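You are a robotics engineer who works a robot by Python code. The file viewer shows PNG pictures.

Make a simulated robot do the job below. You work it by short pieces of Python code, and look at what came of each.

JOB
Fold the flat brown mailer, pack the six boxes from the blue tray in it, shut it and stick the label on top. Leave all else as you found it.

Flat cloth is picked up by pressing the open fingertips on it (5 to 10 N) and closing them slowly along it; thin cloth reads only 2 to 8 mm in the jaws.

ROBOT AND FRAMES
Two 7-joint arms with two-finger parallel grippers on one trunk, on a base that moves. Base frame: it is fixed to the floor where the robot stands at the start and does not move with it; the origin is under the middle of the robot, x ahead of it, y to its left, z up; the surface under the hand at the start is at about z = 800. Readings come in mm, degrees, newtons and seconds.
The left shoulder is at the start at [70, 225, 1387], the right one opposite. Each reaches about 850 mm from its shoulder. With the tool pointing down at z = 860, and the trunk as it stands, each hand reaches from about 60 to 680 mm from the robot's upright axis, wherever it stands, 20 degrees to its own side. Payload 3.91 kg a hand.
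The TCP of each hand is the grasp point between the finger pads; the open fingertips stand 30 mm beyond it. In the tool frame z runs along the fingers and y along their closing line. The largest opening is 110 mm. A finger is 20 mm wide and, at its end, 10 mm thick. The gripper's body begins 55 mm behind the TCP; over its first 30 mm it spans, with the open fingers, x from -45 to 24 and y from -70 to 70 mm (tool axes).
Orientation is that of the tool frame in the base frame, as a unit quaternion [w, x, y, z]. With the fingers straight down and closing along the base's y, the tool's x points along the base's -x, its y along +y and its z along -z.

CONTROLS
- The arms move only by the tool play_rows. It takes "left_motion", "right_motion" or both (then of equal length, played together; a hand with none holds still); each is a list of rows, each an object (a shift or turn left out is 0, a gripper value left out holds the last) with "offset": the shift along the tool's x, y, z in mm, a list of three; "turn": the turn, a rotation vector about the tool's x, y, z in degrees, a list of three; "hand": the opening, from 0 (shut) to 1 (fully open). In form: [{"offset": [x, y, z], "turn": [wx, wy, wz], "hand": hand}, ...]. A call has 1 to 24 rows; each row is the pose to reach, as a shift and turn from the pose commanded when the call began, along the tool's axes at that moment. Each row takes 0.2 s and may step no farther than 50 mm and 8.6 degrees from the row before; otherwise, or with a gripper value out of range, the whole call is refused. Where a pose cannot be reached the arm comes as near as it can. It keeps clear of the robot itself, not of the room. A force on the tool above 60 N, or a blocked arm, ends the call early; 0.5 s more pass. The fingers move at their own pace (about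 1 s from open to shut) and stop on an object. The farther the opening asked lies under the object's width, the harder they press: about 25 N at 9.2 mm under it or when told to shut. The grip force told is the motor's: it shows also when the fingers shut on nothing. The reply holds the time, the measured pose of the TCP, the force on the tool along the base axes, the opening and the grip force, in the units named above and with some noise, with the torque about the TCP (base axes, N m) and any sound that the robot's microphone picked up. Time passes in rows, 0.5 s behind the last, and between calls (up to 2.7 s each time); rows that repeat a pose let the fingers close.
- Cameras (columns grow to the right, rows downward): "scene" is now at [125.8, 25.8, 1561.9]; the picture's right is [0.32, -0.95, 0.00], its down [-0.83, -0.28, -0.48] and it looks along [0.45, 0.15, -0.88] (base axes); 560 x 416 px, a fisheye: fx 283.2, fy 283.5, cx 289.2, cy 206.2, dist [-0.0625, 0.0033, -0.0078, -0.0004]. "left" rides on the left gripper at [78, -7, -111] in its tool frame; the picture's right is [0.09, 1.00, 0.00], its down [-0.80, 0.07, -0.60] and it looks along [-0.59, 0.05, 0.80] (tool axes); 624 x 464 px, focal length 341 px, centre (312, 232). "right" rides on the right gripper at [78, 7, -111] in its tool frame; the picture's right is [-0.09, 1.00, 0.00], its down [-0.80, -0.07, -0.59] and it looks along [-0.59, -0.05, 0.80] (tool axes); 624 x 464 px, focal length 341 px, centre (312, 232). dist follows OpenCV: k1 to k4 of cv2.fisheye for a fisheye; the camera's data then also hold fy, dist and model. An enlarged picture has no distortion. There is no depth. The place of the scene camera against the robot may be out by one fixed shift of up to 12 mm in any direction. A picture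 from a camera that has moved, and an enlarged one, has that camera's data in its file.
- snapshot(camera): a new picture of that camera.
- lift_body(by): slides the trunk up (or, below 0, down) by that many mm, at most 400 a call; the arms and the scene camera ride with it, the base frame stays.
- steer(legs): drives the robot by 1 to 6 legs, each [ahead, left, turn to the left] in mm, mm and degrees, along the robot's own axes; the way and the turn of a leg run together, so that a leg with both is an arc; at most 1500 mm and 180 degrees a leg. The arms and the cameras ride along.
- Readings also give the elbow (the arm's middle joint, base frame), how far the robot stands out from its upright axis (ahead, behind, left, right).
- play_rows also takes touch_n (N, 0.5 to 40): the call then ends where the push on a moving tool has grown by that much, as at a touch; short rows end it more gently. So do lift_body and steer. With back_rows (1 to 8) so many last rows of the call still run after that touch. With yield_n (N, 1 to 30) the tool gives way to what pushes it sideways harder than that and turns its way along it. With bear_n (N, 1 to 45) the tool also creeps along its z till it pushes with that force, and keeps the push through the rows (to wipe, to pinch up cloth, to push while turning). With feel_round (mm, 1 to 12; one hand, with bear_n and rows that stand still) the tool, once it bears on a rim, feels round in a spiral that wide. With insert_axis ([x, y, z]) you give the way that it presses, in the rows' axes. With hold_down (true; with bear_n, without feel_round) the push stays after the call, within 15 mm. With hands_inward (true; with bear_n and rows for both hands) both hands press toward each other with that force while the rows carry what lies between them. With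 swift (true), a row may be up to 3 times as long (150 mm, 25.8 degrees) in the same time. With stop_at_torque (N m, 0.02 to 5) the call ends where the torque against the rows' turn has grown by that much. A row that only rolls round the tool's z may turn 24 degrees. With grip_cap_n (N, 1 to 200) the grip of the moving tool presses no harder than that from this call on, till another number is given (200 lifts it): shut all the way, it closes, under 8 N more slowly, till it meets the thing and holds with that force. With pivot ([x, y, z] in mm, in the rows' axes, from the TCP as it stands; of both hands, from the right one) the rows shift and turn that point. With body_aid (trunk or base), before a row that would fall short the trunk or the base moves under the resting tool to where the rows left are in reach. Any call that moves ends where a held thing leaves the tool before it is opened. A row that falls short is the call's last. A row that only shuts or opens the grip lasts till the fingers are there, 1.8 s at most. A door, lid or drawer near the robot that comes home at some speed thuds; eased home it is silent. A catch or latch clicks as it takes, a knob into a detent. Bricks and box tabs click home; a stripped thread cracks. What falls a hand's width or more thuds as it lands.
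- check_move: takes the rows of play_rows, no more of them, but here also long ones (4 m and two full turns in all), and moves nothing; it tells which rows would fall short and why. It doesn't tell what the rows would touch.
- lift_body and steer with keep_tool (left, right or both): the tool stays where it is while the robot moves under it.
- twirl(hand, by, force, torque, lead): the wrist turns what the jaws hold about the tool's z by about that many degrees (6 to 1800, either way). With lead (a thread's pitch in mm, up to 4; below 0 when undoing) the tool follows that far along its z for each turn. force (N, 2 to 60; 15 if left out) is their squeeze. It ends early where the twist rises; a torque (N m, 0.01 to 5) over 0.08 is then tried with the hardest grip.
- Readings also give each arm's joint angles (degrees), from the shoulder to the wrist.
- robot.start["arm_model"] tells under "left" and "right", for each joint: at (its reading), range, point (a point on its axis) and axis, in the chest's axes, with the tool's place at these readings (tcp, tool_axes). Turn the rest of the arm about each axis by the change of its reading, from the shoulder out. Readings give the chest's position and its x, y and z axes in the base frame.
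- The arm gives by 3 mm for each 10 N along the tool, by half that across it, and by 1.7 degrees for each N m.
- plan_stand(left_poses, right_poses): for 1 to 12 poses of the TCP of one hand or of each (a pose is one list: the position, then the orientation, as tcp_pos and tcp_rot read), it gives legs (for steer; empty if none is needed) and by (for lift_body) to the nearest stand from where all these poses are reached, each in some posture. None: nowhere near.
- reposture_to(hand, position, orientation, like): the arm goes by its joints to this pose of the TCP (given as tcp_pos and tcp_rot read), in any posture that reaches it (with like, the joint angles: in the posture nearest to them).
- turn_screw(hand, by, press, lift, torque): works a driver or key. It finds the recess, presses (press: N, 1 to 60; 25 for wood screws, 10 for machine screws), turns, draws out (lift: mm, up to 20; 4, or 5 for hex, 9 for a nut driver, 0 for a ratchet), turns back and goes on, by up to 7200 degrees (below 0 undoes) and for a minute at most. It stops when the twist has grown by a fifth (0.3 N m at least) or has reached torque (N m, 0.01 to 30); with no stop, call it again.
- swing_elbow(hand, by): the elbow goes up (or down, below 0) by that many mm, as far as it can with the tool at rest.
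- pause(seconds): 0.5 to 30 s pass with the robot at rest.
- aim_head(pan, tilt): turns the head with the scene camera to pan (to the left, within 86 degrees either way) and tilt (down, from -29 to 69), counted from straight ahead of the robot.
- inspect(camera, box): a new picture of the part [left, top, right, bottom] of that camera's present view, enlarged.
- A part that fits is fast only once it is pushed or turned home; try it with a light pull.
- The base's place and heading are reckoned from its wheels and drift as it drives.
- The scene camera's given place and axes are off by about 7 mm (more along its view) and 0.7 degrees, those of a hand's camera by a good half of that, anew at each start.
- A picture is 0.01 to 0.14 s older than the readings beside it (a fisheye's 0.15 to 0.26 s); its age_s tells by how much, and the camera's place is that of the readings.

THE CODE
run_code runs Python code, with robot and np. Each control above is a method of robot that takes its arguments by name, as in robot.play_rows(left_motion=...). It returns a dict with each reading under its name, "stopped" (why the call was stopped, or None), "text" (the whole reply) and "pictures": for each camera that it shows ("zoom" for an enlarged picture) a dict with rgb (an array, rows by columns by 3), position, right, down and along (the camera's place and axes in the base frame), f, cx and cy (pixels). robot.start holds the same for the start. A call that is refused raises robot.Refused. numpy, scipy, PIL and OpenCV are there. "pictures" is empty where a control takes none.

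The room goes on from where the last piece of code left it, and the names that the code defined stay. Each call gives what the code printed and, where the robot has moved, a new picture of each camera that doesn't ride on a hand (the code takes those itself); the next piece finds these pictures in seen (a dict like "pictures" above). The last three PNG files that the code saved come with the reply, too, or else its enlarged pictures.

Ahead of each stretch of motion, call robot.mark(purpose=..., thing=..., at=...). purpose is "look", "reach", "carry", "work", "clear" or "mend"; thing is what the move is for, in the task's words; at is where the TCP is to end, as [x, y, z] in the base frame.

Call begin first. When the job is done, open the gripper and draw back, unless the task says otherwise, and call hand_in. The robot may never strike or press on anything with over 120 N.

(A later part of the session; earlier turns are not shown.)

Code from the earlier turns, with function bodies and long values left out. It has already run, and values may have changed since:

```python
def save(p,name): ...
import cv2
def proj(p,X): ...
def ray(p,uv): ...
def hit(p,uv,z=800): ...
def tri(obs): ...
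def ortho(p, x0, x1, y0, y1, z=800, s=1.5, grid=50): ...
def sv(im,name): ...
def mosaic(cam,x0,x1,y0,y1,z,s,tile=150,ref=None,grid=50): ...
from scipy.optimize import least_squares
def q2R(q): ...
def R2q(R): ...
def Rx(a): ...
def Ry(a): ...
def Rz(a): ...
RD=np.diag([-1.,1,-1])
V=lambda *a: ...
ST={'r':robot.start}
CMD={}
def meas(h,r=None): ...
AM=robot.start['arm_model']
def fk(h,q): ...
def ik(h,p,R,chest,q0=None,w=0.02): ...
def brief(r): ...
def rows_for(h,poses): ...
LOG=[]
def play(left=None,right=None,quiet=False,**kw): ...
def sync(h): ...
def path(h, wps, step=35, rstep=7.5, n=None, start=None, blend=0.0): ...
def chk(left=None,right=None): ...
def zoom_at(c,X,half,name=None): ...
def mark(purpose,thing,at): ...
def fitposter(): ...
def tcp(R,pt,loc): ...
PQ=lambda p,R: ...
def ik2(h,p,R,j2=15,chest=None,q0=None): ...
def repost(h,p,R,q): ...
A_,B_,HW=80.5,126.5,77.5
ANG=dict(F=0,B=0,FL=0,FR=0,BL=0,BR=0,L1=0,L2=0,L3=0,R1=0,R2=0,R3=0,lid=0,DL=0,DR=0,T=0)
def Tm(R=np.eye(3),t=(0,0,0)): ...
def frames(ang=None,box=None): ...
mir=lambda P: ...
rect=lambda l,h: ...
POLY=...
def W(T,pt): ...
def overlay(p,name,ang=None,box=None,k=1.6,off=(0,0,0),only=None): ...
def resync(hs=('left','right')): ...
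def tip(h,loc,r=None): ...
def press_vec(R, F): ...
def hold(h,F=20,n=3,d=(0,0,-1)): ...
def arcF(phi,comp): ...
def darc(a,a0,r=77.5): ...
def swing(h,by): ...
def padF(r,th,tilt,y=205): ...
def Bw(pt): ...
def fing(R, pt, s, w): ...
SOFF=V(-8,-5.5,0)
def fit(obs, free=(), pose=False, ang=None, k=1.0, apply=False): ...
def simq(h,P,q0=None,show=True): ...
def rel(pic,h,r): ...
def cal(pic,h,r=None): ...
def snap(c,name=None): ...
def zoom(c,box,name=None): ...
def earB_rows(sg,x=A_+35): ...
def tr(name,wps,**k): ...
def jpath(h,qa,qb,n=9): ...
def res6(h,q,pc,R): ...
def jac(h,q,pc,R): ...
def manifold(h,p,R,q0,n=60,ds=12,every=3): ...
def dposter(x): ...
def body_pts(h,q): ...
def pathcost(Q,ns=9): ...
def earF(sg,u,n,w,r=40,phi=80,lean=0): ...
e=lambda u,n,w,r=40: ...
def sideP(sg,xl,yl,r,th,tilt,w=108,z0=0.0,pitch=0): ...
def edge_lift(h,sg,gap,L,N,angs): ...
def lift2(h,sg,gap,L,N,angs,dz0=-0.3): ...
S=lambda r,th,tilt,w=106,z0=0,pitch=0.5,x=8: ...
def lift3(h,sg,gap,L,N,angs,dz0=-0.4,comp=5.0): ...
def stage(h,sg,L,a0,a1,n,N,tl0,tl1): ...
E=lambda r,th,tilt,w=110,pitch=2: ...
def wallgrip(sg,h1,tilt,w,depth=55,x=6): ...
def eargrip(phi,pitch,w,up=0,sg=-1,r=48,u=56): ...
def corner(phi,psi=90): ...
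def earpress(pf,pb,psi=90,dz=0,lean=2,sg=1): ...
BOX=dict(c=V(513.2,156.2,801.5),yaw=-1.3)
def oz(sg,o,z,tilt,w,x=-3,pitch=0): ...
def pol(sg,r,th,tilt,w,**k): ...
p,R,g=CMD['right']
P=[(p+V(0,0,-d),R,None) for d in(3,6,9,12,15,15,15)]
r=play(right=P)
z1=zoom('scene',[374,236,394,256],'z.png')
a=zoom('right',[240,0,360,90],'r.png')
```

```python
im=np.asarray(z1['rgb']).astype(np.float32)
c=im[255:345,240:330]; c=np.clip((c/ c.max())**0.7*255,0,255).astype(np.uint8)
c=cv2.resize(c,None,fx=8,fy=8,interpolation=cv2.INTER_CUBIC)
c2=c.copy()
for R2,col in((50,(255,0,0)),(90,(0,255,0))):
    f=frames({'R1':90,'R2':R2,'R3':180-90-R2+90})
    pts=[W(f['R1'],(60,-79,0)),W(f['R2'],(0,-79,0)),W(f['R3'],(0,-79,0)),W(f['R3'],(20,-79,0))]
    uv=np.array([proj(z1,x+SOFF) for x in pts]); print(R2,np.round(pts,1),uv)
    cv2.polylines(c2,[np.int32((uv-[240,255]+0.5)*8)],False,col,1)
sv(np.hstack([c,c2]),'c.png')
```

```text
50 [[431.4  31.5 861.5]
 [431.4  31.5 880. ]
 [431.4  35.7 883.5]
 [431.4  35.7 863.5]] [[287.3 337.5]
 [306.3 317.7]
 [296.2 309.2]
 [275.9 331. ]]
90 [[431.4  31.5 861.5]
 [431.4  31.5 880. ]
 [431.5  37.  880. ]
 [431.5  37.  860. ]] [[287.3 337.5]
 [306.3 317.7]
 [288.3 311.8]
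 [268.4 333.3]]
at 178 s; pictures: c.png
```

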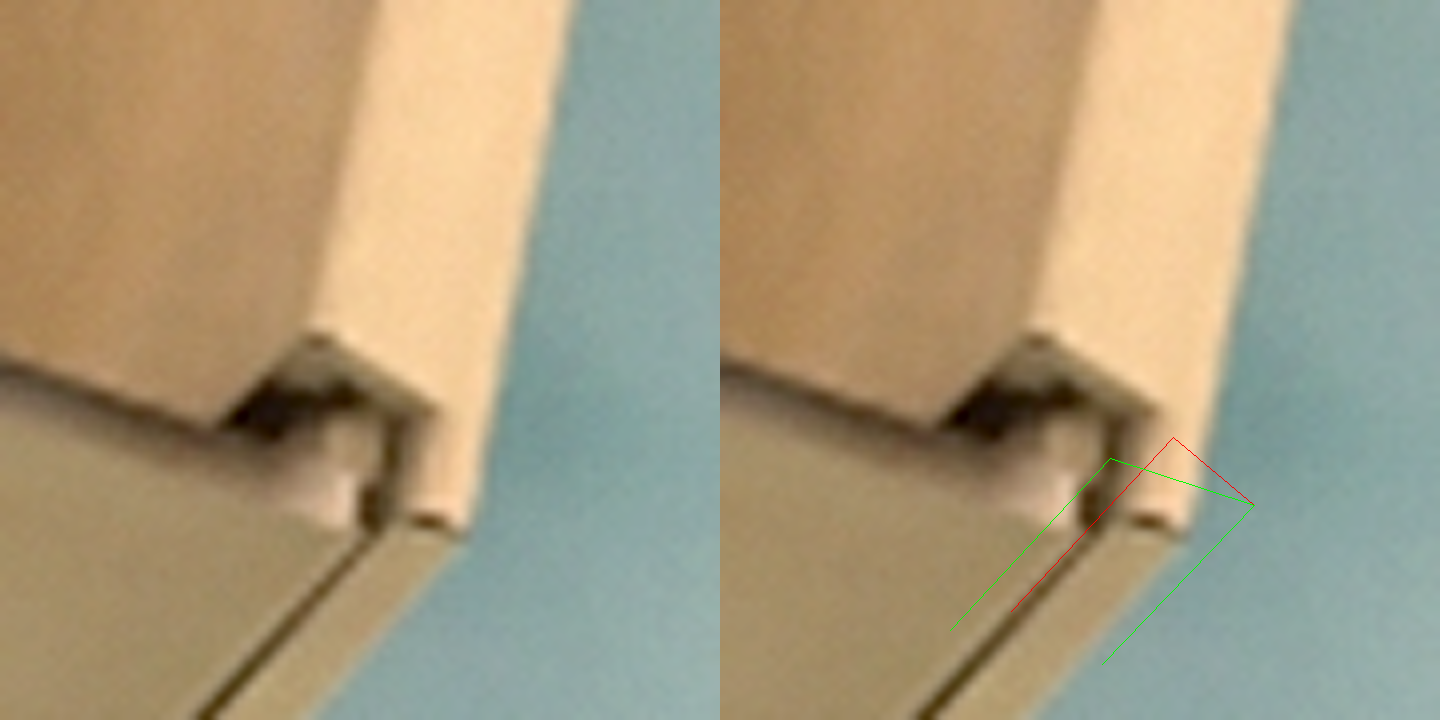

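```python
resync(['right']); p,R,g=CMD['right']
P=[(p+V(0,0,-d),R,None) for d in(2,4,6,6,6,6,6,6)]
r=play(right=P,bear_n=45)
print([ (k,r[k]) for k in r if 'sound' in k or 'hear' in k])
z1=zoom('scene',[374,236,394,256],'z.png'); a=zoom('right',[240,0,360,90],'r.png')
def corner(z1,name='c.png',box=(240,255,330,345)):
    im=np.asarray(z1['rgb']).astype(np.float32)
    c=im[box[1]:box[3],box[0]:box[2]]; c=np.clip((c/ c.max())**0.7*255,0,255).astype(np.uint8)
    sv(cv2.resize(c,None,fx=7,fy=7,interpolation=cv2.INTER_CUBIC),name)
corner(z1)
```

```text
t=179.8 stopped=None
 l p=[518.3 266.  904.7] dp=[-0.7 -2.6  4.7] dR=[-0.4 -1.   0.1] F=[1.2, -1.7, 18.1] T=[-0.08, -0.19, 0.01] w=52.1 g=0.1 q=[11, -4, -13, 93, 3, -103, -80] el=[170, 354, 1025]
 r p=[511.6  32.  834.2] dp=[  0.2  -0.7 -23.9] dR=[-0.1 -0.3 -0.1] F=[0.2, -5.5, 28.7] T=[-0.13, 0.01, -0.19] w=8.7 g=25.4 q=[78, 22, -115, 77, -59, -5, 148] el=[374, -164, 1251]
  > left_mean force: [1.03, -1.99, 18.33]
  > right_mean force: [-0.25, -5.31, 28.62]
  > right joints allow a turn about the tool's z of: [40.0, -340.0]
[]
at 180 s; pictures: scene, z.png, r.png, c.png
```

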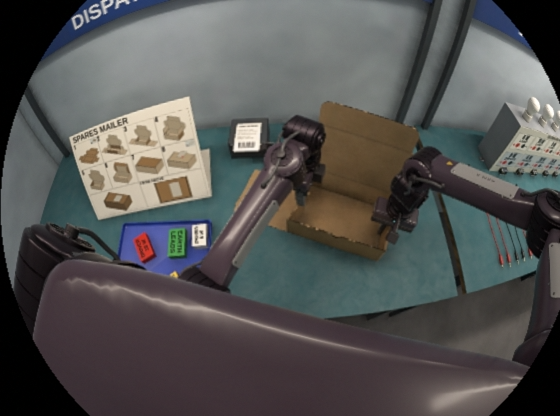

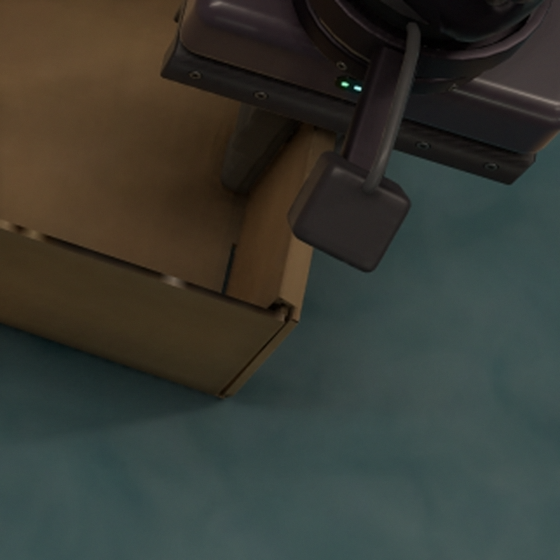

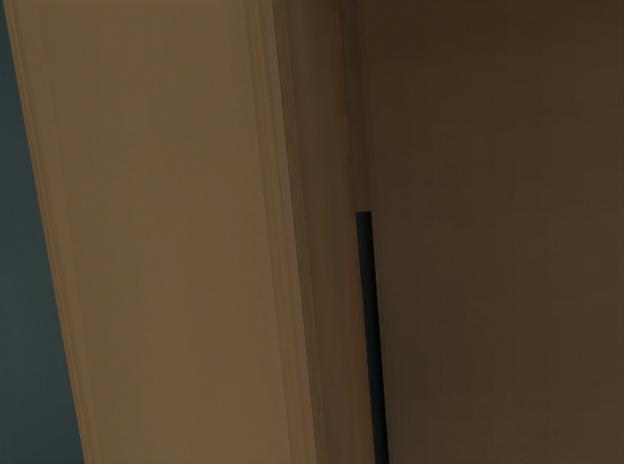

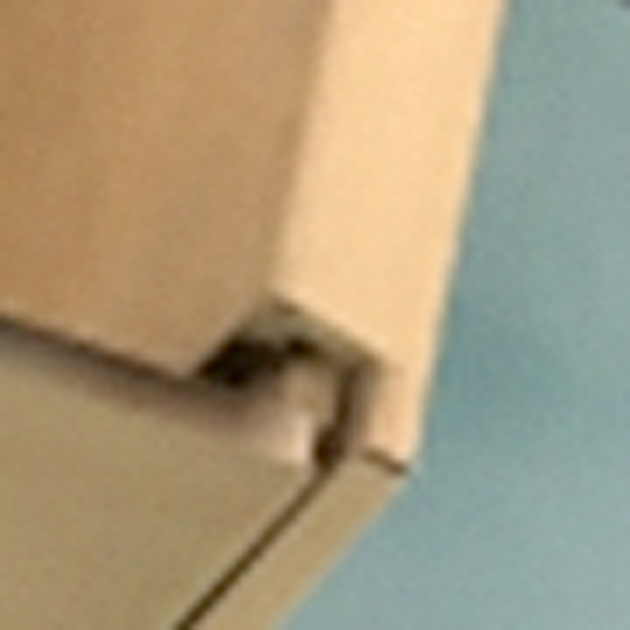

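```python
resync(['right']); p,R,g=CMD['right']
E=V(15,0,-55); e0=p+R@E; ex=Rz(BOX['yaw'])@V(1,0,0); print(e0)
def palm(e,th,g=0): 
    R=Rz(BOX['yaw'])@Ry(-th)@RD; return (e-R@E,R,g)
P=[palm(V(*(e0+ex*dx)[:2],z)+V(0,-0.5,0),th) for dx,z,th in[(2,890,4),(4,890,8),(6,889.5,12),(8,888.5,16),(10,887.5,20),(11,886,23),(12,885,25)]]
for x in P: print(np.round(x[0],1),np.round(x[0]+x[1]@V(10,0,30),1),np.round(x[0]+x[1]@V(78,7,-111)))
chk(right=P); simq('right',P)
```

```text
[496.6  32.3 889.2]
[517.4  31.4 836.2] [509.5  31.5 805.6] [432.  40. 941.]
[523.1  31.2 837.6] [517.4  31.4 806.5] [431.  40. 937.]
[528.7  31.1 838.8] [525.2  31.2 807.4] [430.  40. 931.]
[534.2  31.  839.8] [532.8  31.  808.2] [429.  40. 925.]
[539.5  30.9 840.9] [540.4  30.8 809.3] [428.  40. 919.]
[542.9  30.8 841.2] [545.4  30.7 809.7] [428.  40. 913.]
[545.4  30.7 841.5] [549.   30.7 810.1] [428.  40. 909.]
every row is in reach
1 [517.  31. 836.] [  78.   23. -115.   78.  -56.   -8.  148.] 0.0 [ 367. -172. 1250.]
2 [523.  31. 838.] [  78.   24. -116.   80.  -54.  -12.  148.] 0.0 [ 365. -178. 1251.]
3 [529.  31. 839.] [  78.   25. -117.   83.  -51.  -17.  148.] 0.0 [ 363. -183. 1252.]
4 [534.  31. 840.] [  79.   26. -117.   84.  -49.  -21.  149.] 0.0 [ 362. -187. 1253.]
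5 [539.  31. 841.] [  79.   26. -118.   86.  -46.  -25.  148.] 0.0 [ 360. -190. 1253.]
6 [543.  31. 841.] [  79.   27. -119.   87.  -43.  -29.  148.] 0.0 [ 359. -193. 1252.]
7 [545.  31. 841.] [  78.   27. -120.   88.  -41.  -31.  148.] 0.0 [ 358. -194. 1252.]
at 180 s; pictures: scene
```

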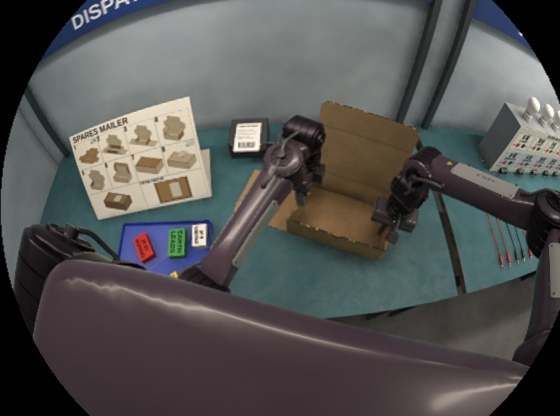

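```python
P0=[(p+V(0,-0.7,1),R,0)]+P
mark('work','mailer right side wall',P[-1][0])
r=play(right=P0,grip_cap_n=8)
print(tip('right',E),tip('right',(10,0,30)))
z1=zoom('scene',[374,236,394,256],'z.png'); a=snap('right','r.png')
```

```text
t=182.0 stopped=None
 l p=[518.7 267.4 904.7] dp=[-0.3 -1.2  4.7] dR=[-0.4 -0.9  0.3] F=[0.6, -0.5, 17.9] T=[0.0, -0.04, 0.06] w=52.1 g=0.1 q=[11, -4, -13, 92, 3, -102, -80] el=[167, 352, 1030]
 r p=[534.   35.1 838.2] dp=[-11.4   4.4  -3.3] dR=[0.3 1.5 1.1] F=[-14.2, 0.0, 22.8] T=[0.03, 0.8, 0.27] w=9.5 g=7.4 q=[76, 29, -116, 89, -42, -32, 144] el=[356, -200, 1241]
  > right joints allow a turn about the tool's z of: [190.0, -340.0]
  > heard: click, click
[498.3  35.  882.6] [536.8  35.2 806.7]
at 182 s; pictures: scene, z.png, r.png
```

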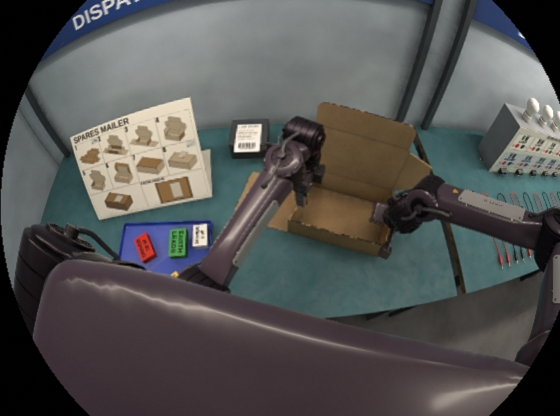

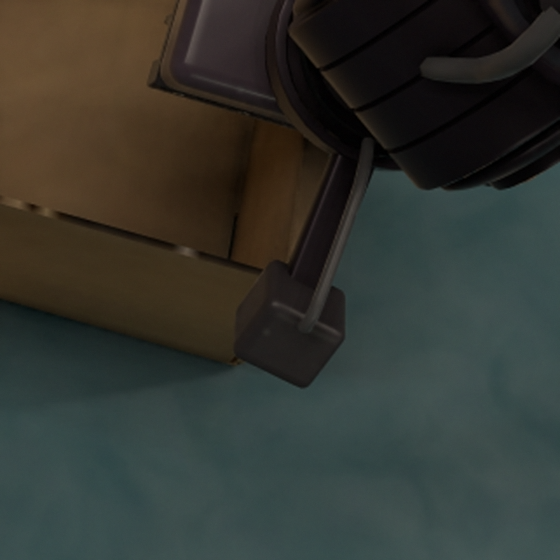

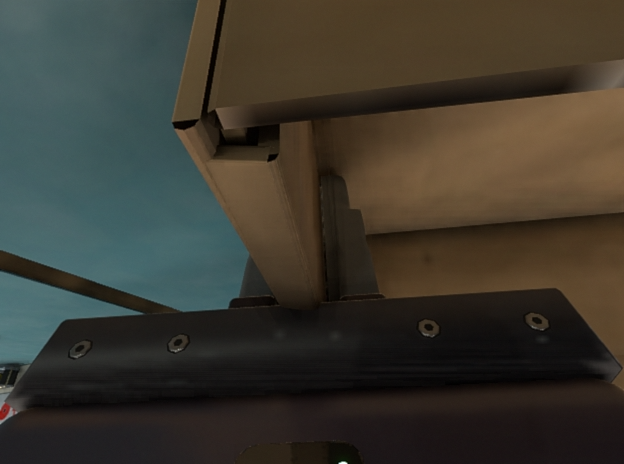

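```python
ANG.update({'R1':90,'R2':88,'R3':92,'FR':90,'BR':90,'F':89,'B':88})
S=zoom('scene',[225,95,425,295],'z.png')
overlay(S,'o.png',off=SOFF,k=1.8)
S2=zoom('scene',[225,160,335,270],'z2.png')
```

```text
at 182 s; pictures: z.png, o.png, z2.png
```

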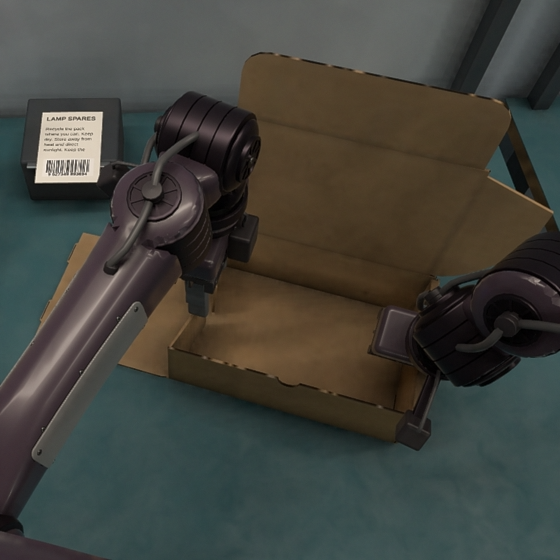

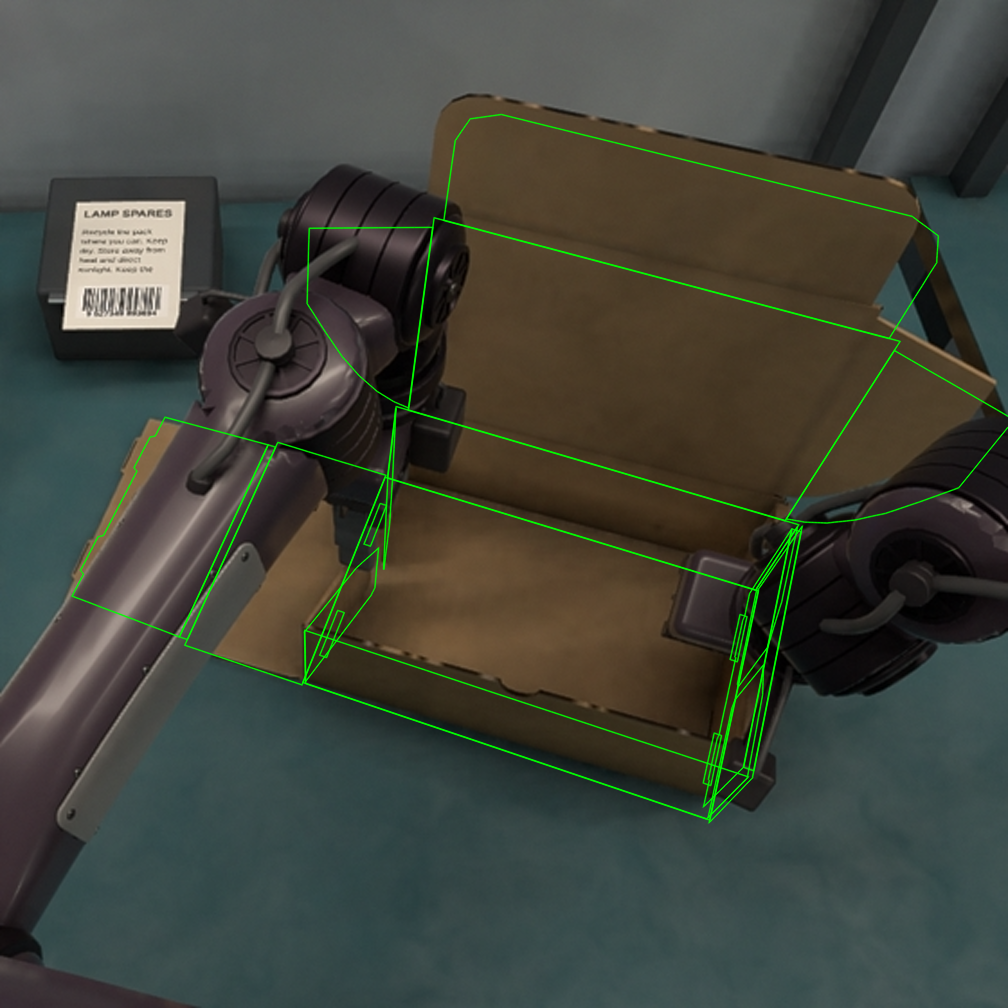

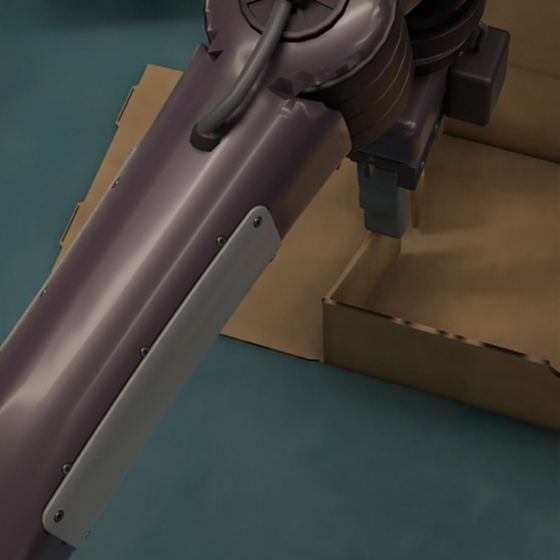

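```python
print({k:np.round(v,1).tolist() for k,v in POLY.items() if k in('lid','T','DL','L3','FL')})
obs=[(S2,'base',(-A_-1.5,B_-1,-1.5),(323,361)),(S2,'F',(HW,-124.7,-1.5),(323,300)),(S2,'L3',(76,76,1.5),(148,65)),(S,'lid',(157.5,-116.7,0),(488,176))]
a,b=fit(obs,free=('B',),pose=True)
Rw=meas('right')[1]; print('R yaw',np.degrees(np.arctan2(-Rw[0,1],Rw[1,1])))
overlay(S,'o.png',ang=a,box=b,off=SOFF,k=1.8)
```

```text
{'FL': [[0.0, 3.0], [72.5, 3.0], [76.5, 7.0], [76.5, 59.5], [52.0, 71.8], [0.0, 75.5]], 'lid': [[0.0, -116.7], [157.5, -116.7], [157.5, 116.7], [0.0, 116.7]], 'DL': [[0.0, -2.0], [10.0, -4.0], [21.0, -9.0], [33.0, -18.5], [45.0, -32.0], [56.0, -49.0], [68.0, -69.0], [67.5, -127.5], [0.0, -151.0]], 'T': [[0.0, -111.5], [50.0, -111.5], [64.0, -106.0], [70.5, -92.0], [70.5, 92.0], [64.0, 106.0], [50.0, 111.5], [0.0, 111.5]], 'L3': [[0, -78], [76, -75], [76, -58], [79, -56], [79, -29], [76, -27], [76, 27], [79, 29], [79, 56], [76, 58], [76, 75], [0, 78]]}
{'B': np.float64(83.0)} [523.9 159.  801.5] yaw -14.54 res mm [ -2.7 -37.8  -3.1 -37.2 -31.3  49.8  32.7  18.6]
R yaw -0.177607644808805
at 182 s; pictures: o.png
```

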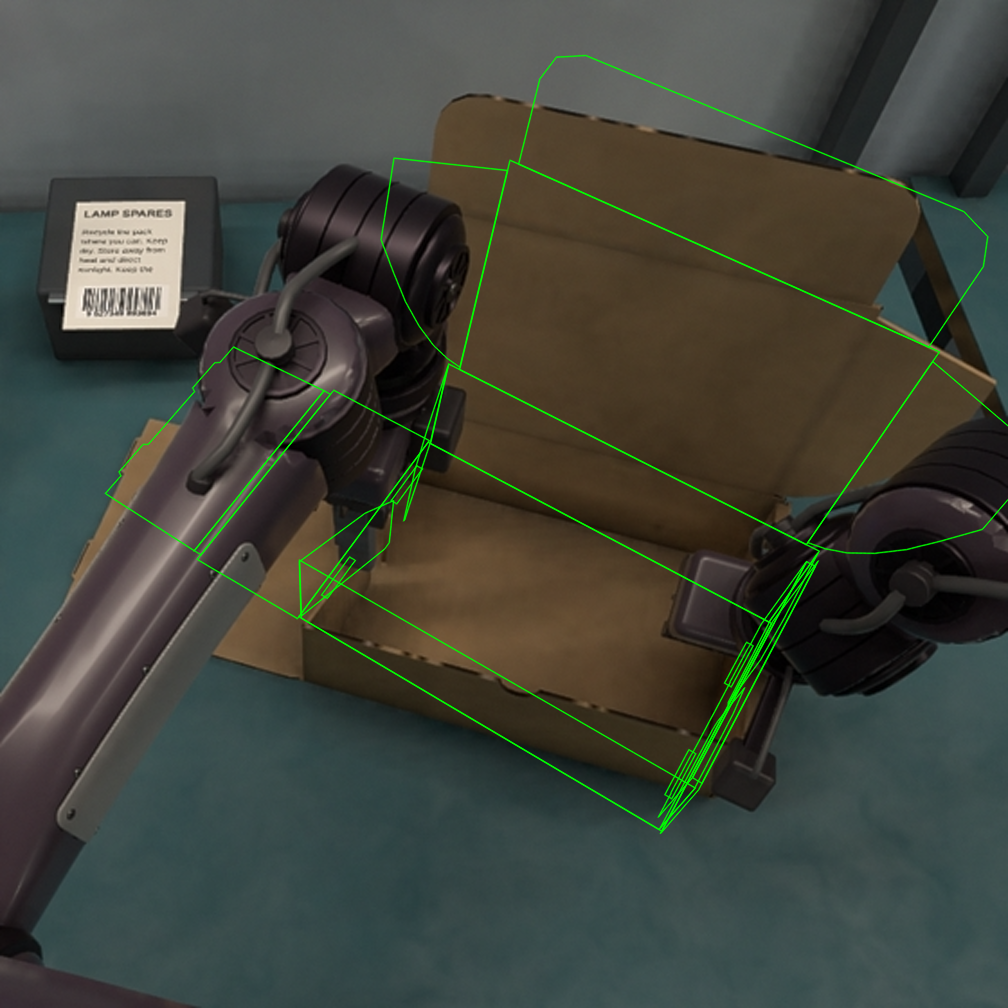

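```python
obs=[(S2,'base',(-A_-1.5,B_-1,-1.5),(323,361)),(S2,'F',(HW,-124.7,-1.5),(323,300)),(S2,'L3',(76,-75,1.5),(148,65)),(S,'lid',(157.5,-116.7,0),(488,173)),(S,'base',(-A_-1.5,-B_,-1.5),(396,443))]
a,b=fit(obs,free=('B',),pose=True)
overlay(S,'o.png',ang=a,box=b,off=SOFF,k=1.8)
```

```text
{'B': np.float64(88.2)} [522.9 161.7 801.5] yaw 1.80 res mm [ 0.3  1.2  0.4  0.8 -0.7 -1.1  1.3  0.1 -1.3 -1.1]
at 182 s; pictures: o.png
```

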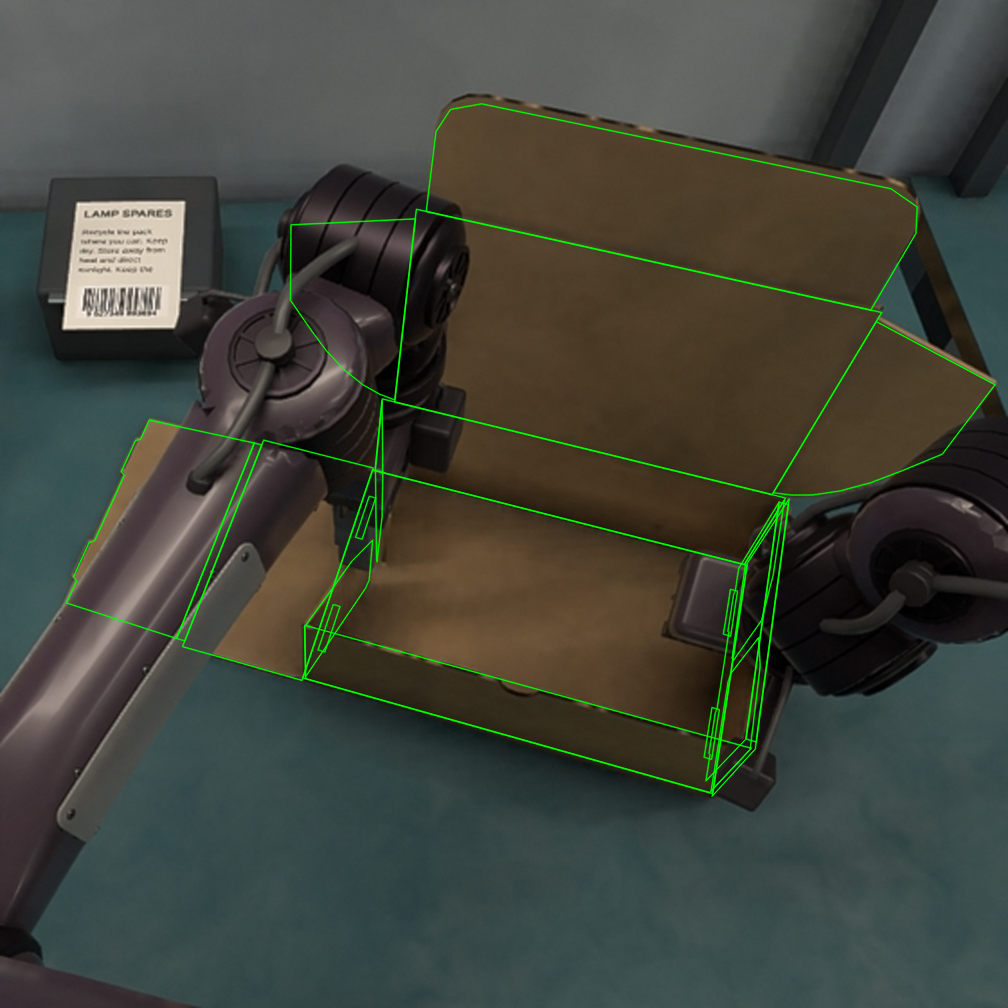

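```python
BOX.update(b); ANG.update(a); BOX0=dict(BOX)
pm,Rm=meas('right'); print(pm,np.degrees(np.arctan2(Rm[0,2],-Rm[2,2])))
RG=V(7.1,-123.5,36.7); RP=23.5
def boxat(c,yaw,rho=0,h=0):
    e=V(0,-128,-1.5); Rb=Rz(yaw)@Rx(rho); cc=V(c[0],c[1],801.5+h)+Rz(yaw)@e-Rb@e
    return cc,Rb
def Rhold(c,yaw,rho=0,h=0):
    cc,Rb=boxat(c,yaw,rho,h); return (cc+Rb@RG,Rb@Ry(-RP)@RD,0)
CN=V(473,125,801.5)
def Lp(o,z,t,w,loc,x=0,pitch=0,c=None,yaw=0):
    # put the in-plane point loc=(u,d) of the inner finger (u from the pad face to its back, d from the tip) at (o,z)
    c=CN if c is None else c
    R0=Rz(yaw)@Rx(-t); R=R0@Ry(-pitch)@RD; pt=c+Rz(yaw)@V(x,B_+o,z)
    pt=pt+R0@V(0,0,10*np.sin(np.radians(pitch))-loc[1])
    return (pt-R@V(0,-(w/2+loc[0]),30),R,w/110)
def flap(al,r,ga=0):
    a=np.radians(al); g=np.radians(al+ga)
    if ga==0: return r*np.cos(a)+1.5*np.sin(a), r*np.sin(a)-1.5*np.cos(a)
    return 81*np.cos(a)+(r-81)*np.cos(g)+1.5*np.sin(g), 81*np.sin(a)+(r-81)*np.sin(g)-1.5*np.cos(g)
for pitch in(0,12,22):
    print('pitch',pitch)
    PP=[Lp(*flap(31,160),38,10,(10,14),pitch=pitch),Lp(*flap(60,146),42,20,(9,1),pitch=pitch),Lp(*flap(90,140),42,40,(8,1),pitch=pitch),Lp(*flap(90,136,64),42,65,(5,0),pitch=pitch),Lp(-44,55,4,46,(0,0),pitch=pitch),Lp(-7.5,8,0,9,(0,0),pitch=pitch)]
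    q=np.array(ST['r']['left_joint angles']); q[6]=10
    for p,R,g in PP:
        q,e,er,pts=ik2('left',p,R,j2=5,q0=q)
        print(np.round(p),np.round(q),'%.1f'%e,np.round(pts[3]),'poster',[int(dposter(p+R@V(*l))) for l in[(0,70,-55),(-45,70,-85),(0,0,-150),(0,0,-220),(0,0,-290)]])
```

```text
[534.   35.1 838.2] 23.54167221039924
pitch 0
[473. 411. 886.] [  21.  -21.   47.   90.    1. -113.  -38.] 2.8 [ 202.  285. 1057.] poster [59, 42, 111, 116, 124]
[473. 359. 936.] [  12.  -21.   26.  100.   30. -113.  -48.] 13.8 [ 164.  279. 1045.] poster [121, 102, 162, 155, 159]
[473. 293. 944.] [   8.  -21.   12.  101.   43. -113.  -49.] 8.3 [ 147.  275. 1042.] poster [184, 168, 218, 203, 196]
[473. 251. 905.] [  10.  -21.    9.   91.   59. -113.  -62.] 0.3 [ 158.  274. 1045.] poster [212, 199, 240, 220, 206]
[473. 233. 885.] [  20.    5.  -44.   84.   82. -111.  -39.] 0.0 [ 206.  390. 1042.] poster [254, 259, 346, 366, 387]
[473. 248. 840.] [  7.  -1. -27.  87.  37. -95. -10.] 0.0 [ 145.  366. 1024.] poster [230, 239, 326, 349, 374]
pitch 12
[467. 412. 887.] [  14.  -15.   32.   93.   55. -113.  -78.] 0.0 [ 174.  309. 1039.] poster [68, 45, 136, 155, 174]
[467. 360. 937.] [   9.  -21.   24.  104.   51. -113.  -65.] 4.9 [ 151.  279. 1042.] poster [127, 104, 182, 192, 208]
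[467. 294. 945.] [   6.  -21.   11.  105.   64. -113.  -66.] 0.9 [ 136.  275. 1040.] poster [188, 167, 234, 232, 241]
[467. 252. 906.] [   8.  -21.    7.   95.   82. -111.  -82.] 3.0 [ 146.  273. 1043.] poster [213, 194, 252, 243, 245]
[467. 233. 886.] [  0.   2. -29. 103.  33. -89.  -3.] 0.0 [ 107.  380. 1018.] poster [256, 262, 352, 378, 407]
[467. 248. 841.] [ -1.   5. -27.  98.  14. -83.  13.] 0.0 [ 100.  395. 1019.] poster [232, 241, 331, 360, 392]
pitch 22
[462. 412. 887.] [  13.  -16.   33.   94.   80. -113. -101.] 0.0 [ 170.  306. 1039.] poster [76, 57, 157, 185, 212]
[462. 360. 937.] [   7.  -21.   23.  106.   73. -113.  -84.] 1.6 [ 144.  278. 1040.] poster [134, 111, 202, 223, 247]
[462. 294. 945.] [   4.  -21.   10.  108.   82. -112.  -83.] 2.7 [ 128.  274. 1039.] poster [192, 170, 249, 259, 280]
[462. 252. 906.] [   5.  -21.    6.  100.   82. -110.  -81.] 15.0 [ 134.  273. 1041.] poster [216, 195, 265, 267, 281]
[462. 233. 886.] [ -6.   5. -32. 108.  35. -77.  -2.] 0.0 [  77.  393. 1018.] poster [258, 265, 358, 389, 425]
[462. 248. 841.] [ -7.   5. -31. 101.  33. -71.  -2.] 0.0 [  72.  394. 1019.] poster [232, 243, 335, 369, 407]
at 182 s; pictures: none, as the robot has not moved
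```

```python
print(AM['left']['range'])
for CN in(V(473,125,801.5),V(490,150,801.5)):
  for pitch in(10,22):
    print('pitch',pitch,CN)
    t=22
    PP=[Lp(*flap(31,160),28,10,(10,14),pitch=pitch),Lp(*flap(60,160),25,20,(10,14),pitch=pitch),Lp(*flap(90,144),t,40,(9,1),pitch=pitch),Lp(*flap(90,138,45),t,60,(7,0),pitch=pitch),Lp(-53,81,19,57.6,(0,0),pitch=pitch),Lp(-44,55,4,46,(0,0),pitch=pitch),Lp(-7.5,8,0,9,(0,0),pitch=pitch)]
    q=np.array(ST['r']['left_joint angles']); q[6]=10
    for p,R,g in PP:
        q,e,er,pts=ik2('left',p,R,j2=5,q0=q)
        print(np.round(p),np.round(q),'%.1f'%e,np.round(pts[3]),'poster',[int(dposter(p+R@V(*l))) for l in[(0,70,-55),(-45,70,-85),(0,0,-150),(0,0,-220),(0,0,-290)]])
```

```text
[[-66.0, 170.0], [-23.0, 147.0], [-147.0, 147.0], [2.0, 144.0], [-84.0, 84.0], [-115.0, 115.0], [-172.0, 172.0]]
pitch 10 [473.  125.  801.5]
[468. 411. 891.] [   9.   -5.   14.   93.   73. -113.  -82.] 0.0 [ 155.  355. 1026.] poster [77, 59, 153, 175, 200]
[468. 358. 947.] [   4.   -5.    2.  108.   60. -113.  -57.] 0.0 [ 131.  352. 1022.] poster [144, 131, 221, 238, 261]
[468. 291. 963.] [   6.    3.  -18.  109.   73. -113.  -48.] 0.0 [ 141.  387. 1023.] poster [210, 201, 287, 301, 319]
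[468. 258. 939.] [   7.   -1.  -22.  104.   82. -108.  -55.] 0.0 [ 145.  366. 1024.] poster [231, 223, 305, 315, 330]
[468. 236. 903.] [  5. -12. -18.  98.  82. -95. -62.] 0.0 [ 134.  311. 1029.] poster [242, 238, 318, 328, 343]
[468. 233. 886.] [  3.   2. -32. 100.  47. -92. -14.] 0.0 [ 124.  376. 1020.] poster [256, 261, 351, 376, 404]
[468. 248. 841.] [ -0.   4. -24.  97.   2. -85.  22.] 0.0 [ 105.  393. 1019.] poster [231, 241, 330, 358, 389]
pitch 22 [473.  125.  801.5]
[462. 411. 891.] [  11.  -18.   27.   99.   82. -103. -102.] 0.0 [ 160.  294. 1039.] poster [87, 74, 176, 210, 245]
[462. 358. 947.] [   2.  -11.    4.  112.   82. -105.  -80.] 0.0 [ 118.  324. 1024.] poster [152, 141, 240, 268, 303]
[462. 291. 963.] [ -1. -10. -12. 116.  82. -97. -66.] 0.0 [ 105.  324. 1023.] poster [215, 208, 302, 325, 355]
[462. 258. 939.] [ -1. -21. -10. 111.  82. -87. -73.] 2.0 [ 102.  268. 1039.] poster [235, 228, 318, 337, 364]
[462. 236. 903.] [ -5.   5.  -7. 109. -57. -68.  72.] 0.0 [  81.  401. 1019.] poster [245, 240, 328, 347, 373]
[462. 233. 886.] [ -6.   5. -32. 108.  33. -78.  -1.] 0.0 [  77.  395. 1019.] poster [258, 265, 358, 389, 425]
[462. 248. 841.] [ -7.   5. -31. 101.  33. -71.  -2.] 0.0 [  72.  394. 1019.] poster [232, 243, 335, 369, 407]
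pitch 10 [490.  150.  801.5]
[485. 436. 891.] [  14.   -4.   18.   88.   71. -113.  -83.] 0.0 [ 178.  364. 1032.] poster [50, 32, 127, 151, 176]
[485. 383. 947.] [   8.   -6.    8.  104.   55. -113.  -57.] 0.0 [ 150.  349. 1026.] poster [117, 104, 194, 212, 238]
[485. 316. 963.] [   8.    0.  -11.  106.   68. -113.  -50.] 0.0 [ 150.  377. 1024.] poster [184, 175, 260, 274, 294]
[485. 283. 939.] [  10.   -0.  -18.  100.   82. -110.  -59.] 0.0 [ 160.  371. 1027.] poster [205, 198, 278, 288, 303]
[485. 261. 903.] [  8. -11. -13.  95.  82. -97. -65.] 0.0 [ 151.  317. 1031.] poster [216, 213, 291, 301, 316]
[485. 258. 886.] [  4.   0. -26.  98.  47. -92. -20.] 0.0 [ 130.  370. 1021.] poster [230, 237, 325, 349, 377]
[485. 274. 841.] [  1.   4. -16.  94. -18. -85.  35.] 0.0 [ 115.  394. 1019.] poster [206, 217, 304, 331, 362]
pitch 22 [490.  150.  801.5]
[479. 436. 891.] [  15.  -14.   30.   94.   82. -105. -103.] 0.0 [ 181.  314. 1040.] poster [61, 48, 151, 186, 221]
[479. 383. 947.] [   6.   -8.    8.  107.   82. -107.  -82.] 0.0 [ 139.  337. 1025.] poster [125, 114, 213, 244, 280]
[479. 316. 963.] [   3.   -9.   -7.  112.   82. -100.  -69.] 0.0 [ 125.  331. 1024.] poster [189, 181, 275, 299, 329]
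[479. 283. 939.] [  3. -21.  -4. 109.  82. -89. -77.] 1.0 [ 122.  270. 1040.] poster [208, 202, 291, 311, 337]
[479. 261. 903.] [ -2.   5.  -2. 106. -64. -66.  74.] 0.0 [  98.  403. 1019.] poster [219, 215, 301, 320, 346]
[479. 258. 886.] [ -6.   5. -23. 108.  14. -78.  11.] 0.0 [  75.  398. 1019.] poster [232, 239, 331, 362, 397]
[479. 274. 841.] [ -6.   5. -25. 101.  23. -71.   2.] 0.0 [  74.  396. 1019.] poster [207, 218, 308, 342, 380]
at 182 s; pictures: none, as the robot has not moved
```

```python
CN=V(490,135,801.5); RHO=12
CMD['right']=[V(541.4,30.7,829.9),CMD['right'][1],0.0]
c0=BOX0['c']; 
N=20
sm=lambda s: (lambda u: u*u*(3-2*u))(np.clip(s,0,1))
PR=[];BX=[]
for i in range(1,N+1):
    s=sm((i-4)/10); rho=RHO*sm((i-8)/10); h=3*min(1,i/4)*(1-sm((i-10)/8))+0.5
    c=c0+(CN-c0)*s; yaw=0.5*(1-s)
    PR.append(Rhold(c,yaw,rho,h)); BX.append(boxat(c,yaw,rho,h))
cc,Rb=BX[-1]; edge=cc+Rb@V(0,B_+160,-1.5); print('edge',edge, 'o,z',edge[1]-CN[1]-B_,edge[2]-801.5)
oE,zE=edge[1]-CN[1]-B_,edge[2]-801.5
pl,Rl,gl=CMD['left']
pre=Lp(oE+14,zE-2,24,10,(10,14),pitch=10); up=Lp(oE+22,zE+48,18,10,(10,14),pitch=10)
PL=path('left',[(pl+V(0,0,18),Rl,gl),(pl+V(-22,10,58),Rz(10)@Rl,gl)],n=4)
PL+=path('left',[up,pre],n=16,start=PL[-1],blend=0.6)
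for i in range(N):
    p,R,g=PL[i]; cc,Rb=BX[i]
    tl=[Rb.T@(p+R@V(0,s*(g*55+10),30)-cc) for s in(-1,1)]
    far=max((Rb.T@(p+R@V(*l)-cc))[0] for l in[(-45,70,-85),(-45,-70,-85),(24,70,-85),(24,-70,-85)])
    print(i+1,np.round(p),np.round(tl[0]),np.round(tl[1]),'far x',round(far),'poster',int(min(dposter(p+R@V(*l)) for l in[(0,70,-55),(-45,70,-85),(78,-7,-111)])))
chk(left=PL,right=PR); simq('left',PL[1::3]);
```

```text
edge [490.  412.4 886.7] o,z 150.94218050416242 85.17939584396129
1 [519. 269. 916.] [-40. 107.  83.] [ 34. 105.  83.] far x 68 poster 237
2 [512. 272. 930.] [-47. 108.  97.] [ 27. 110.  97.] far x 61 poster 240
3 [505. 275. 944.] [-54. 110. 110.] [ 20. 116. 110.] far x 56 poster 245
4 [497. 279. 958.] [-61. 111. 123.] [ 12. 121. 123.] far x 50 poster 251
5 [496. 291. 957.] [-59. 120. 123.] [ 10. 137. 122.] far x 54 poster 242
6 [495. 303. 956.] [-55. 131. 122.] [  9. 154. 121.] far x 58 poster 233
7 [494. 316. 956.] [-49. 143. 122.] [  9. 171. 119.] far x 62 poster 226
8 [494. 328. 955.] [-43. 156. 122.] [ 10. 188. 118.] far x 66 poster 209
9 [493. 341. 954.] [-36. 171. 120.] [ 11. 206. 115.] far x 69 poster 189
10 [492. 353. 953.] [-28. 187. 115.] [ 12. 225. 108.] far x 71 poster 170
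11 [491. 366. 952.] [-22. 205. 107.] [ 12. 243.  98.] far x 71 poster 152
12 [490. 378. 951.] [-16. 222.  96.] [ 12. 261.  86.] far x 69 poster 135
13 [489. 390. 951.] [-11. 239.  84.] [ 12. 277.  72.] far x 66 poster 119
14 [488. 403. 950.] [ -8. 254.  71.] [  9. 291.  57.] far x 60 poster 105
15 [487. 415. 949.] [ -5. 269.  58.] [  7. 304.  43.] far x 52 poster 94
16 [487. 428. 948.] [ -3. 283.  46.] [  4. 315.  30.] far x 44 poster 84
17 [486. 440. 947.] [ -2. 297.  37.] [  2. 326.  21.] far x 35 poster 70
18 [485. 450. 942.] [ -0. 307.  27.] [  0. 333.  12.] far x 26 poster 61
19 [485. 451. 922.] [ -0. 303.   8.] [ -0. 328.  -8.] far x 24 poster 47
20 [485. 447. 894.] [ -0. 293. -16.] [ -0. 317. -34.] far x 24 poster 31
every row is in reach
1 [512. 272. 930.] [  12.   -4.  -13.   95.    4. -107.  -78.] 0.0 [ 171.  354. 1031.]
2 [496. 291. 957.] [  10.   -3.  -12.  102.    8. -112.  -71.] 0.0 [ 161.  361. 1027.]
3 [494. 328. 955.] [   9.   -3.   -5.  104.   14. -112.  -66.] 0.0 [ 153.  360. 1025.]
4 [491. 366. 952.] [   8.   -4.    3.  105.   20. -112.  -61.] 0.0 [ 149.  358. 1025.]
5 [488. 403. 950.] [   8.   -5.   10.  105.   26. -111.  -57.] 0.0 [ 149.  355. 1025.]
6 [486. 440. 947.] [   9.   -6.   17.  104.   32. -111.  -51.] 0.0 [ 153.  353. 1026.]
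7 [485. 447. 894.] [  12.  -13.   29.   96.   34. -105.  -58.] 0.0 [ 169.  319. 1035.]
at 182 s; pictures: scene
```

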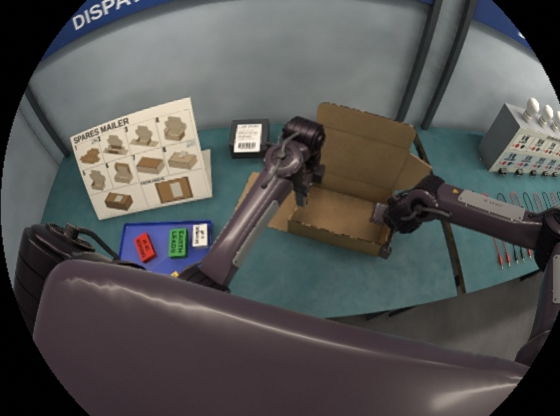

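```python
CN=V(487,122,801.5)
PR=[];BX=[]
for i in range(1,N+1):
    s=sm((i-4)/11); rho=RHO*sm((i-8)/10); h=3*min(1,i/4)*(1-sm((i-10)/8))+0.5
    c=c0+(CN-c0)*s; yaw=0.5*(1-s)
    PR.append(Rhold(c,yaw,rho,h)); BX.append(boxat(c,yaw,rho,h))
pre=Lp(oE+14,zE-2,24,10,(10,14),pitch=10); up=Lp(oE+22,zE+48,18,10,(10,14),pitch=10,x=-14)
PL=path('left',[(pl+V(0,0,18),Rl,gl),(pl+V(-32,10,58),Rz(10)@Rl,gl)],n=4)
PL+=path('left',[up,pre],n=16,start=PL[-1],blend=0.6)
print([int(max((BX[i][1].T@(PL[i][0]+PL[i][1]@V(*l)-BX[i][0]))[0] for l in[(-45,70,-85),(-45,-70,-85),(24,70,-85),(24,-70,-85)])) for i in range(N)])
chk(left=PL,right=PR)
mark('reach','mailer left side wall',PL[-1][0])
r=play(left=PL,right=PR,grip_cap_n=200)
a=snap('left','l.png'); S=zoom('scene',[225,95,425,295],'z.png')
```

```text
[67, 57, 49, 40, 43, 46, 49, 52, 55, 56, 56, 55, 52, 47, 39, 30, 21, 12, 17, 24]
every row is in reach
t=187.1 stopped=None
 l p=[479.5 434.8 888.7] dp=[-2.3  0.6 -5.7] dR=[-0.   0.2  0.1] F=[-0.4, -0.6, -0.1] T=[0.03, 0.01, -0.02] w=9.8 g=0.1 q=[9, -10, 21, 97, 54, -107, -70] el=[161, 336, 1026]
 r p=[497.   -7.2 839.8] dp=[2.9 2.3 1. ] dR=[0.1 0.5 0.5] F=[1.6, 0.1, 3.2] T=[-0.09, 0.31, -0.04] w=8.9 g=25.4 q=[76, 47, -121, 102, -24, -26, 134] el=[306, -275, 1256]
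  > left joints allow a turn about the tool's z of: [0.0, -10.0]
  > right joints allow a turn about the tool's z of: [160.0, -320.0]
at 187 s; pictures: scene, l.png, z.png
```

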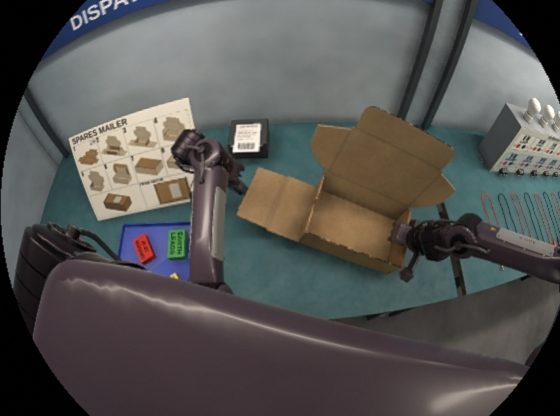

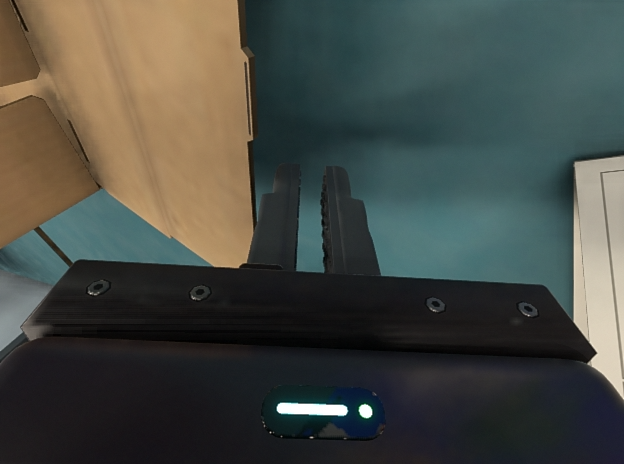

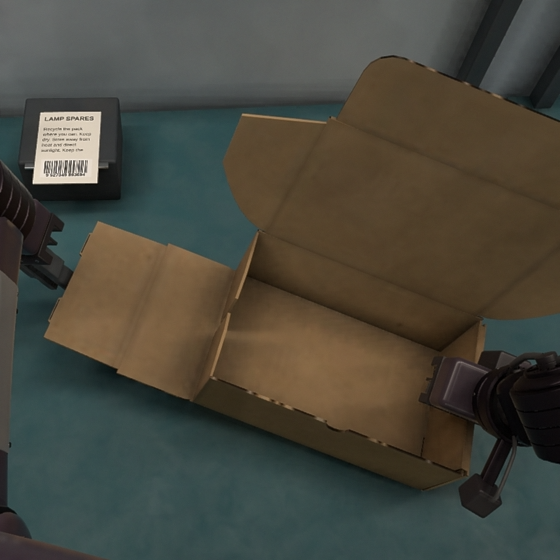

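```python
resync()
ANG.update({'FL':90,'BL':91})
def fit6(obs,x0,free=(),ang=None):
    a0=dict(ANG); a0.update(ang or {})
    def un(x):
        a=dict(a0); a.update({n:x[6+i] for i,n in enumerate(free)})
        return a,{'c':x[:3].copy(),'yaw':0.0,'R':Rz(x[3])@Rx(x[4])@Ry(x[5])}
    def f(x):
        a,b=un(x); F=frames(a,b); out=[]
        for p,n,pt,uv in obs:
            X=W(F[n],pt)+(SOFF if p['position'][2]>1250 else 0); d=np.linalg.norm(X-p['position'])
            out+=list((proj(p,X)-np.array(uv))*d/p['f']*(0.6 if p['position'][2]>1250 else 1))
        return np.r_[out,0.3*x[5]]
    s=least_squares(f,list(x0)+[a0[n] for n in free]); print(np.round(s.x,1),'res',np.round(s.fun,1)); return un(s.x)
obs=[(S,'L3',(76,-75,1.5),(98,222)),(S,'L3',(76,75,1.5),(44,336)),(S,'L1',(78.5,-80.5,1.5),(169,244)),(S,'L1',(78.5,80.5,0),(117,372)),
(S,'base',(-A_-1.5,B_-1,-1.5),(193,401)),(S,'base',(-A_-1.5,-B_,-1.5),(424,491)),(S,'F',(HW,-124.7,-1.5),(212,379)),
(a,'L3',(76,58,1.5),(241,48)),(a,'L3',(76,27,1.5),(247,141)),(a,'L1',(78.5,-80.5,1.5),(169,238)),(a,'base',(A_,B_,1.5),(101,189))]
a6,b6=fit6(obs,list(BX[-1][0])+[0,12,0],free=('L1',))
overlay(S,'o.png',ang=a6,box=b6,off=SOFF,k=1.6); overlay(a,'o2.png',ang=a6,box=b6,k=1.5)
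F6=frames(a6,b6); print('edge',W(F6['L3'],(76,0,-1.5)),'model',BX[-1][0],BX[-1][0]+BX[-1][1]@V(0,B_+160,-1.5))
print('finger back d14',tip('left',(0,-15,16)))
```

```text
[486.6 124.2 829.5   0.9  11.3  -0.4  -0.4] res [ 0.  -0.3  0.4  0.8 -0.4 -0.1  0.9 -0.5 -0.9 -0.1 -1.3 -1.7 -1.  -1.3
  0.   0.7 -0.1 -0.5 -1.  -1.4 -0.4 -0.5 -0.1]
edge [482.2 405.6 882.9] model [487.  118.9 828.6] [487.  399.4 886.7]
finger back d14 [482.3 414.7 880.4]
at 187 s; pictures: o.png, o2.png
```

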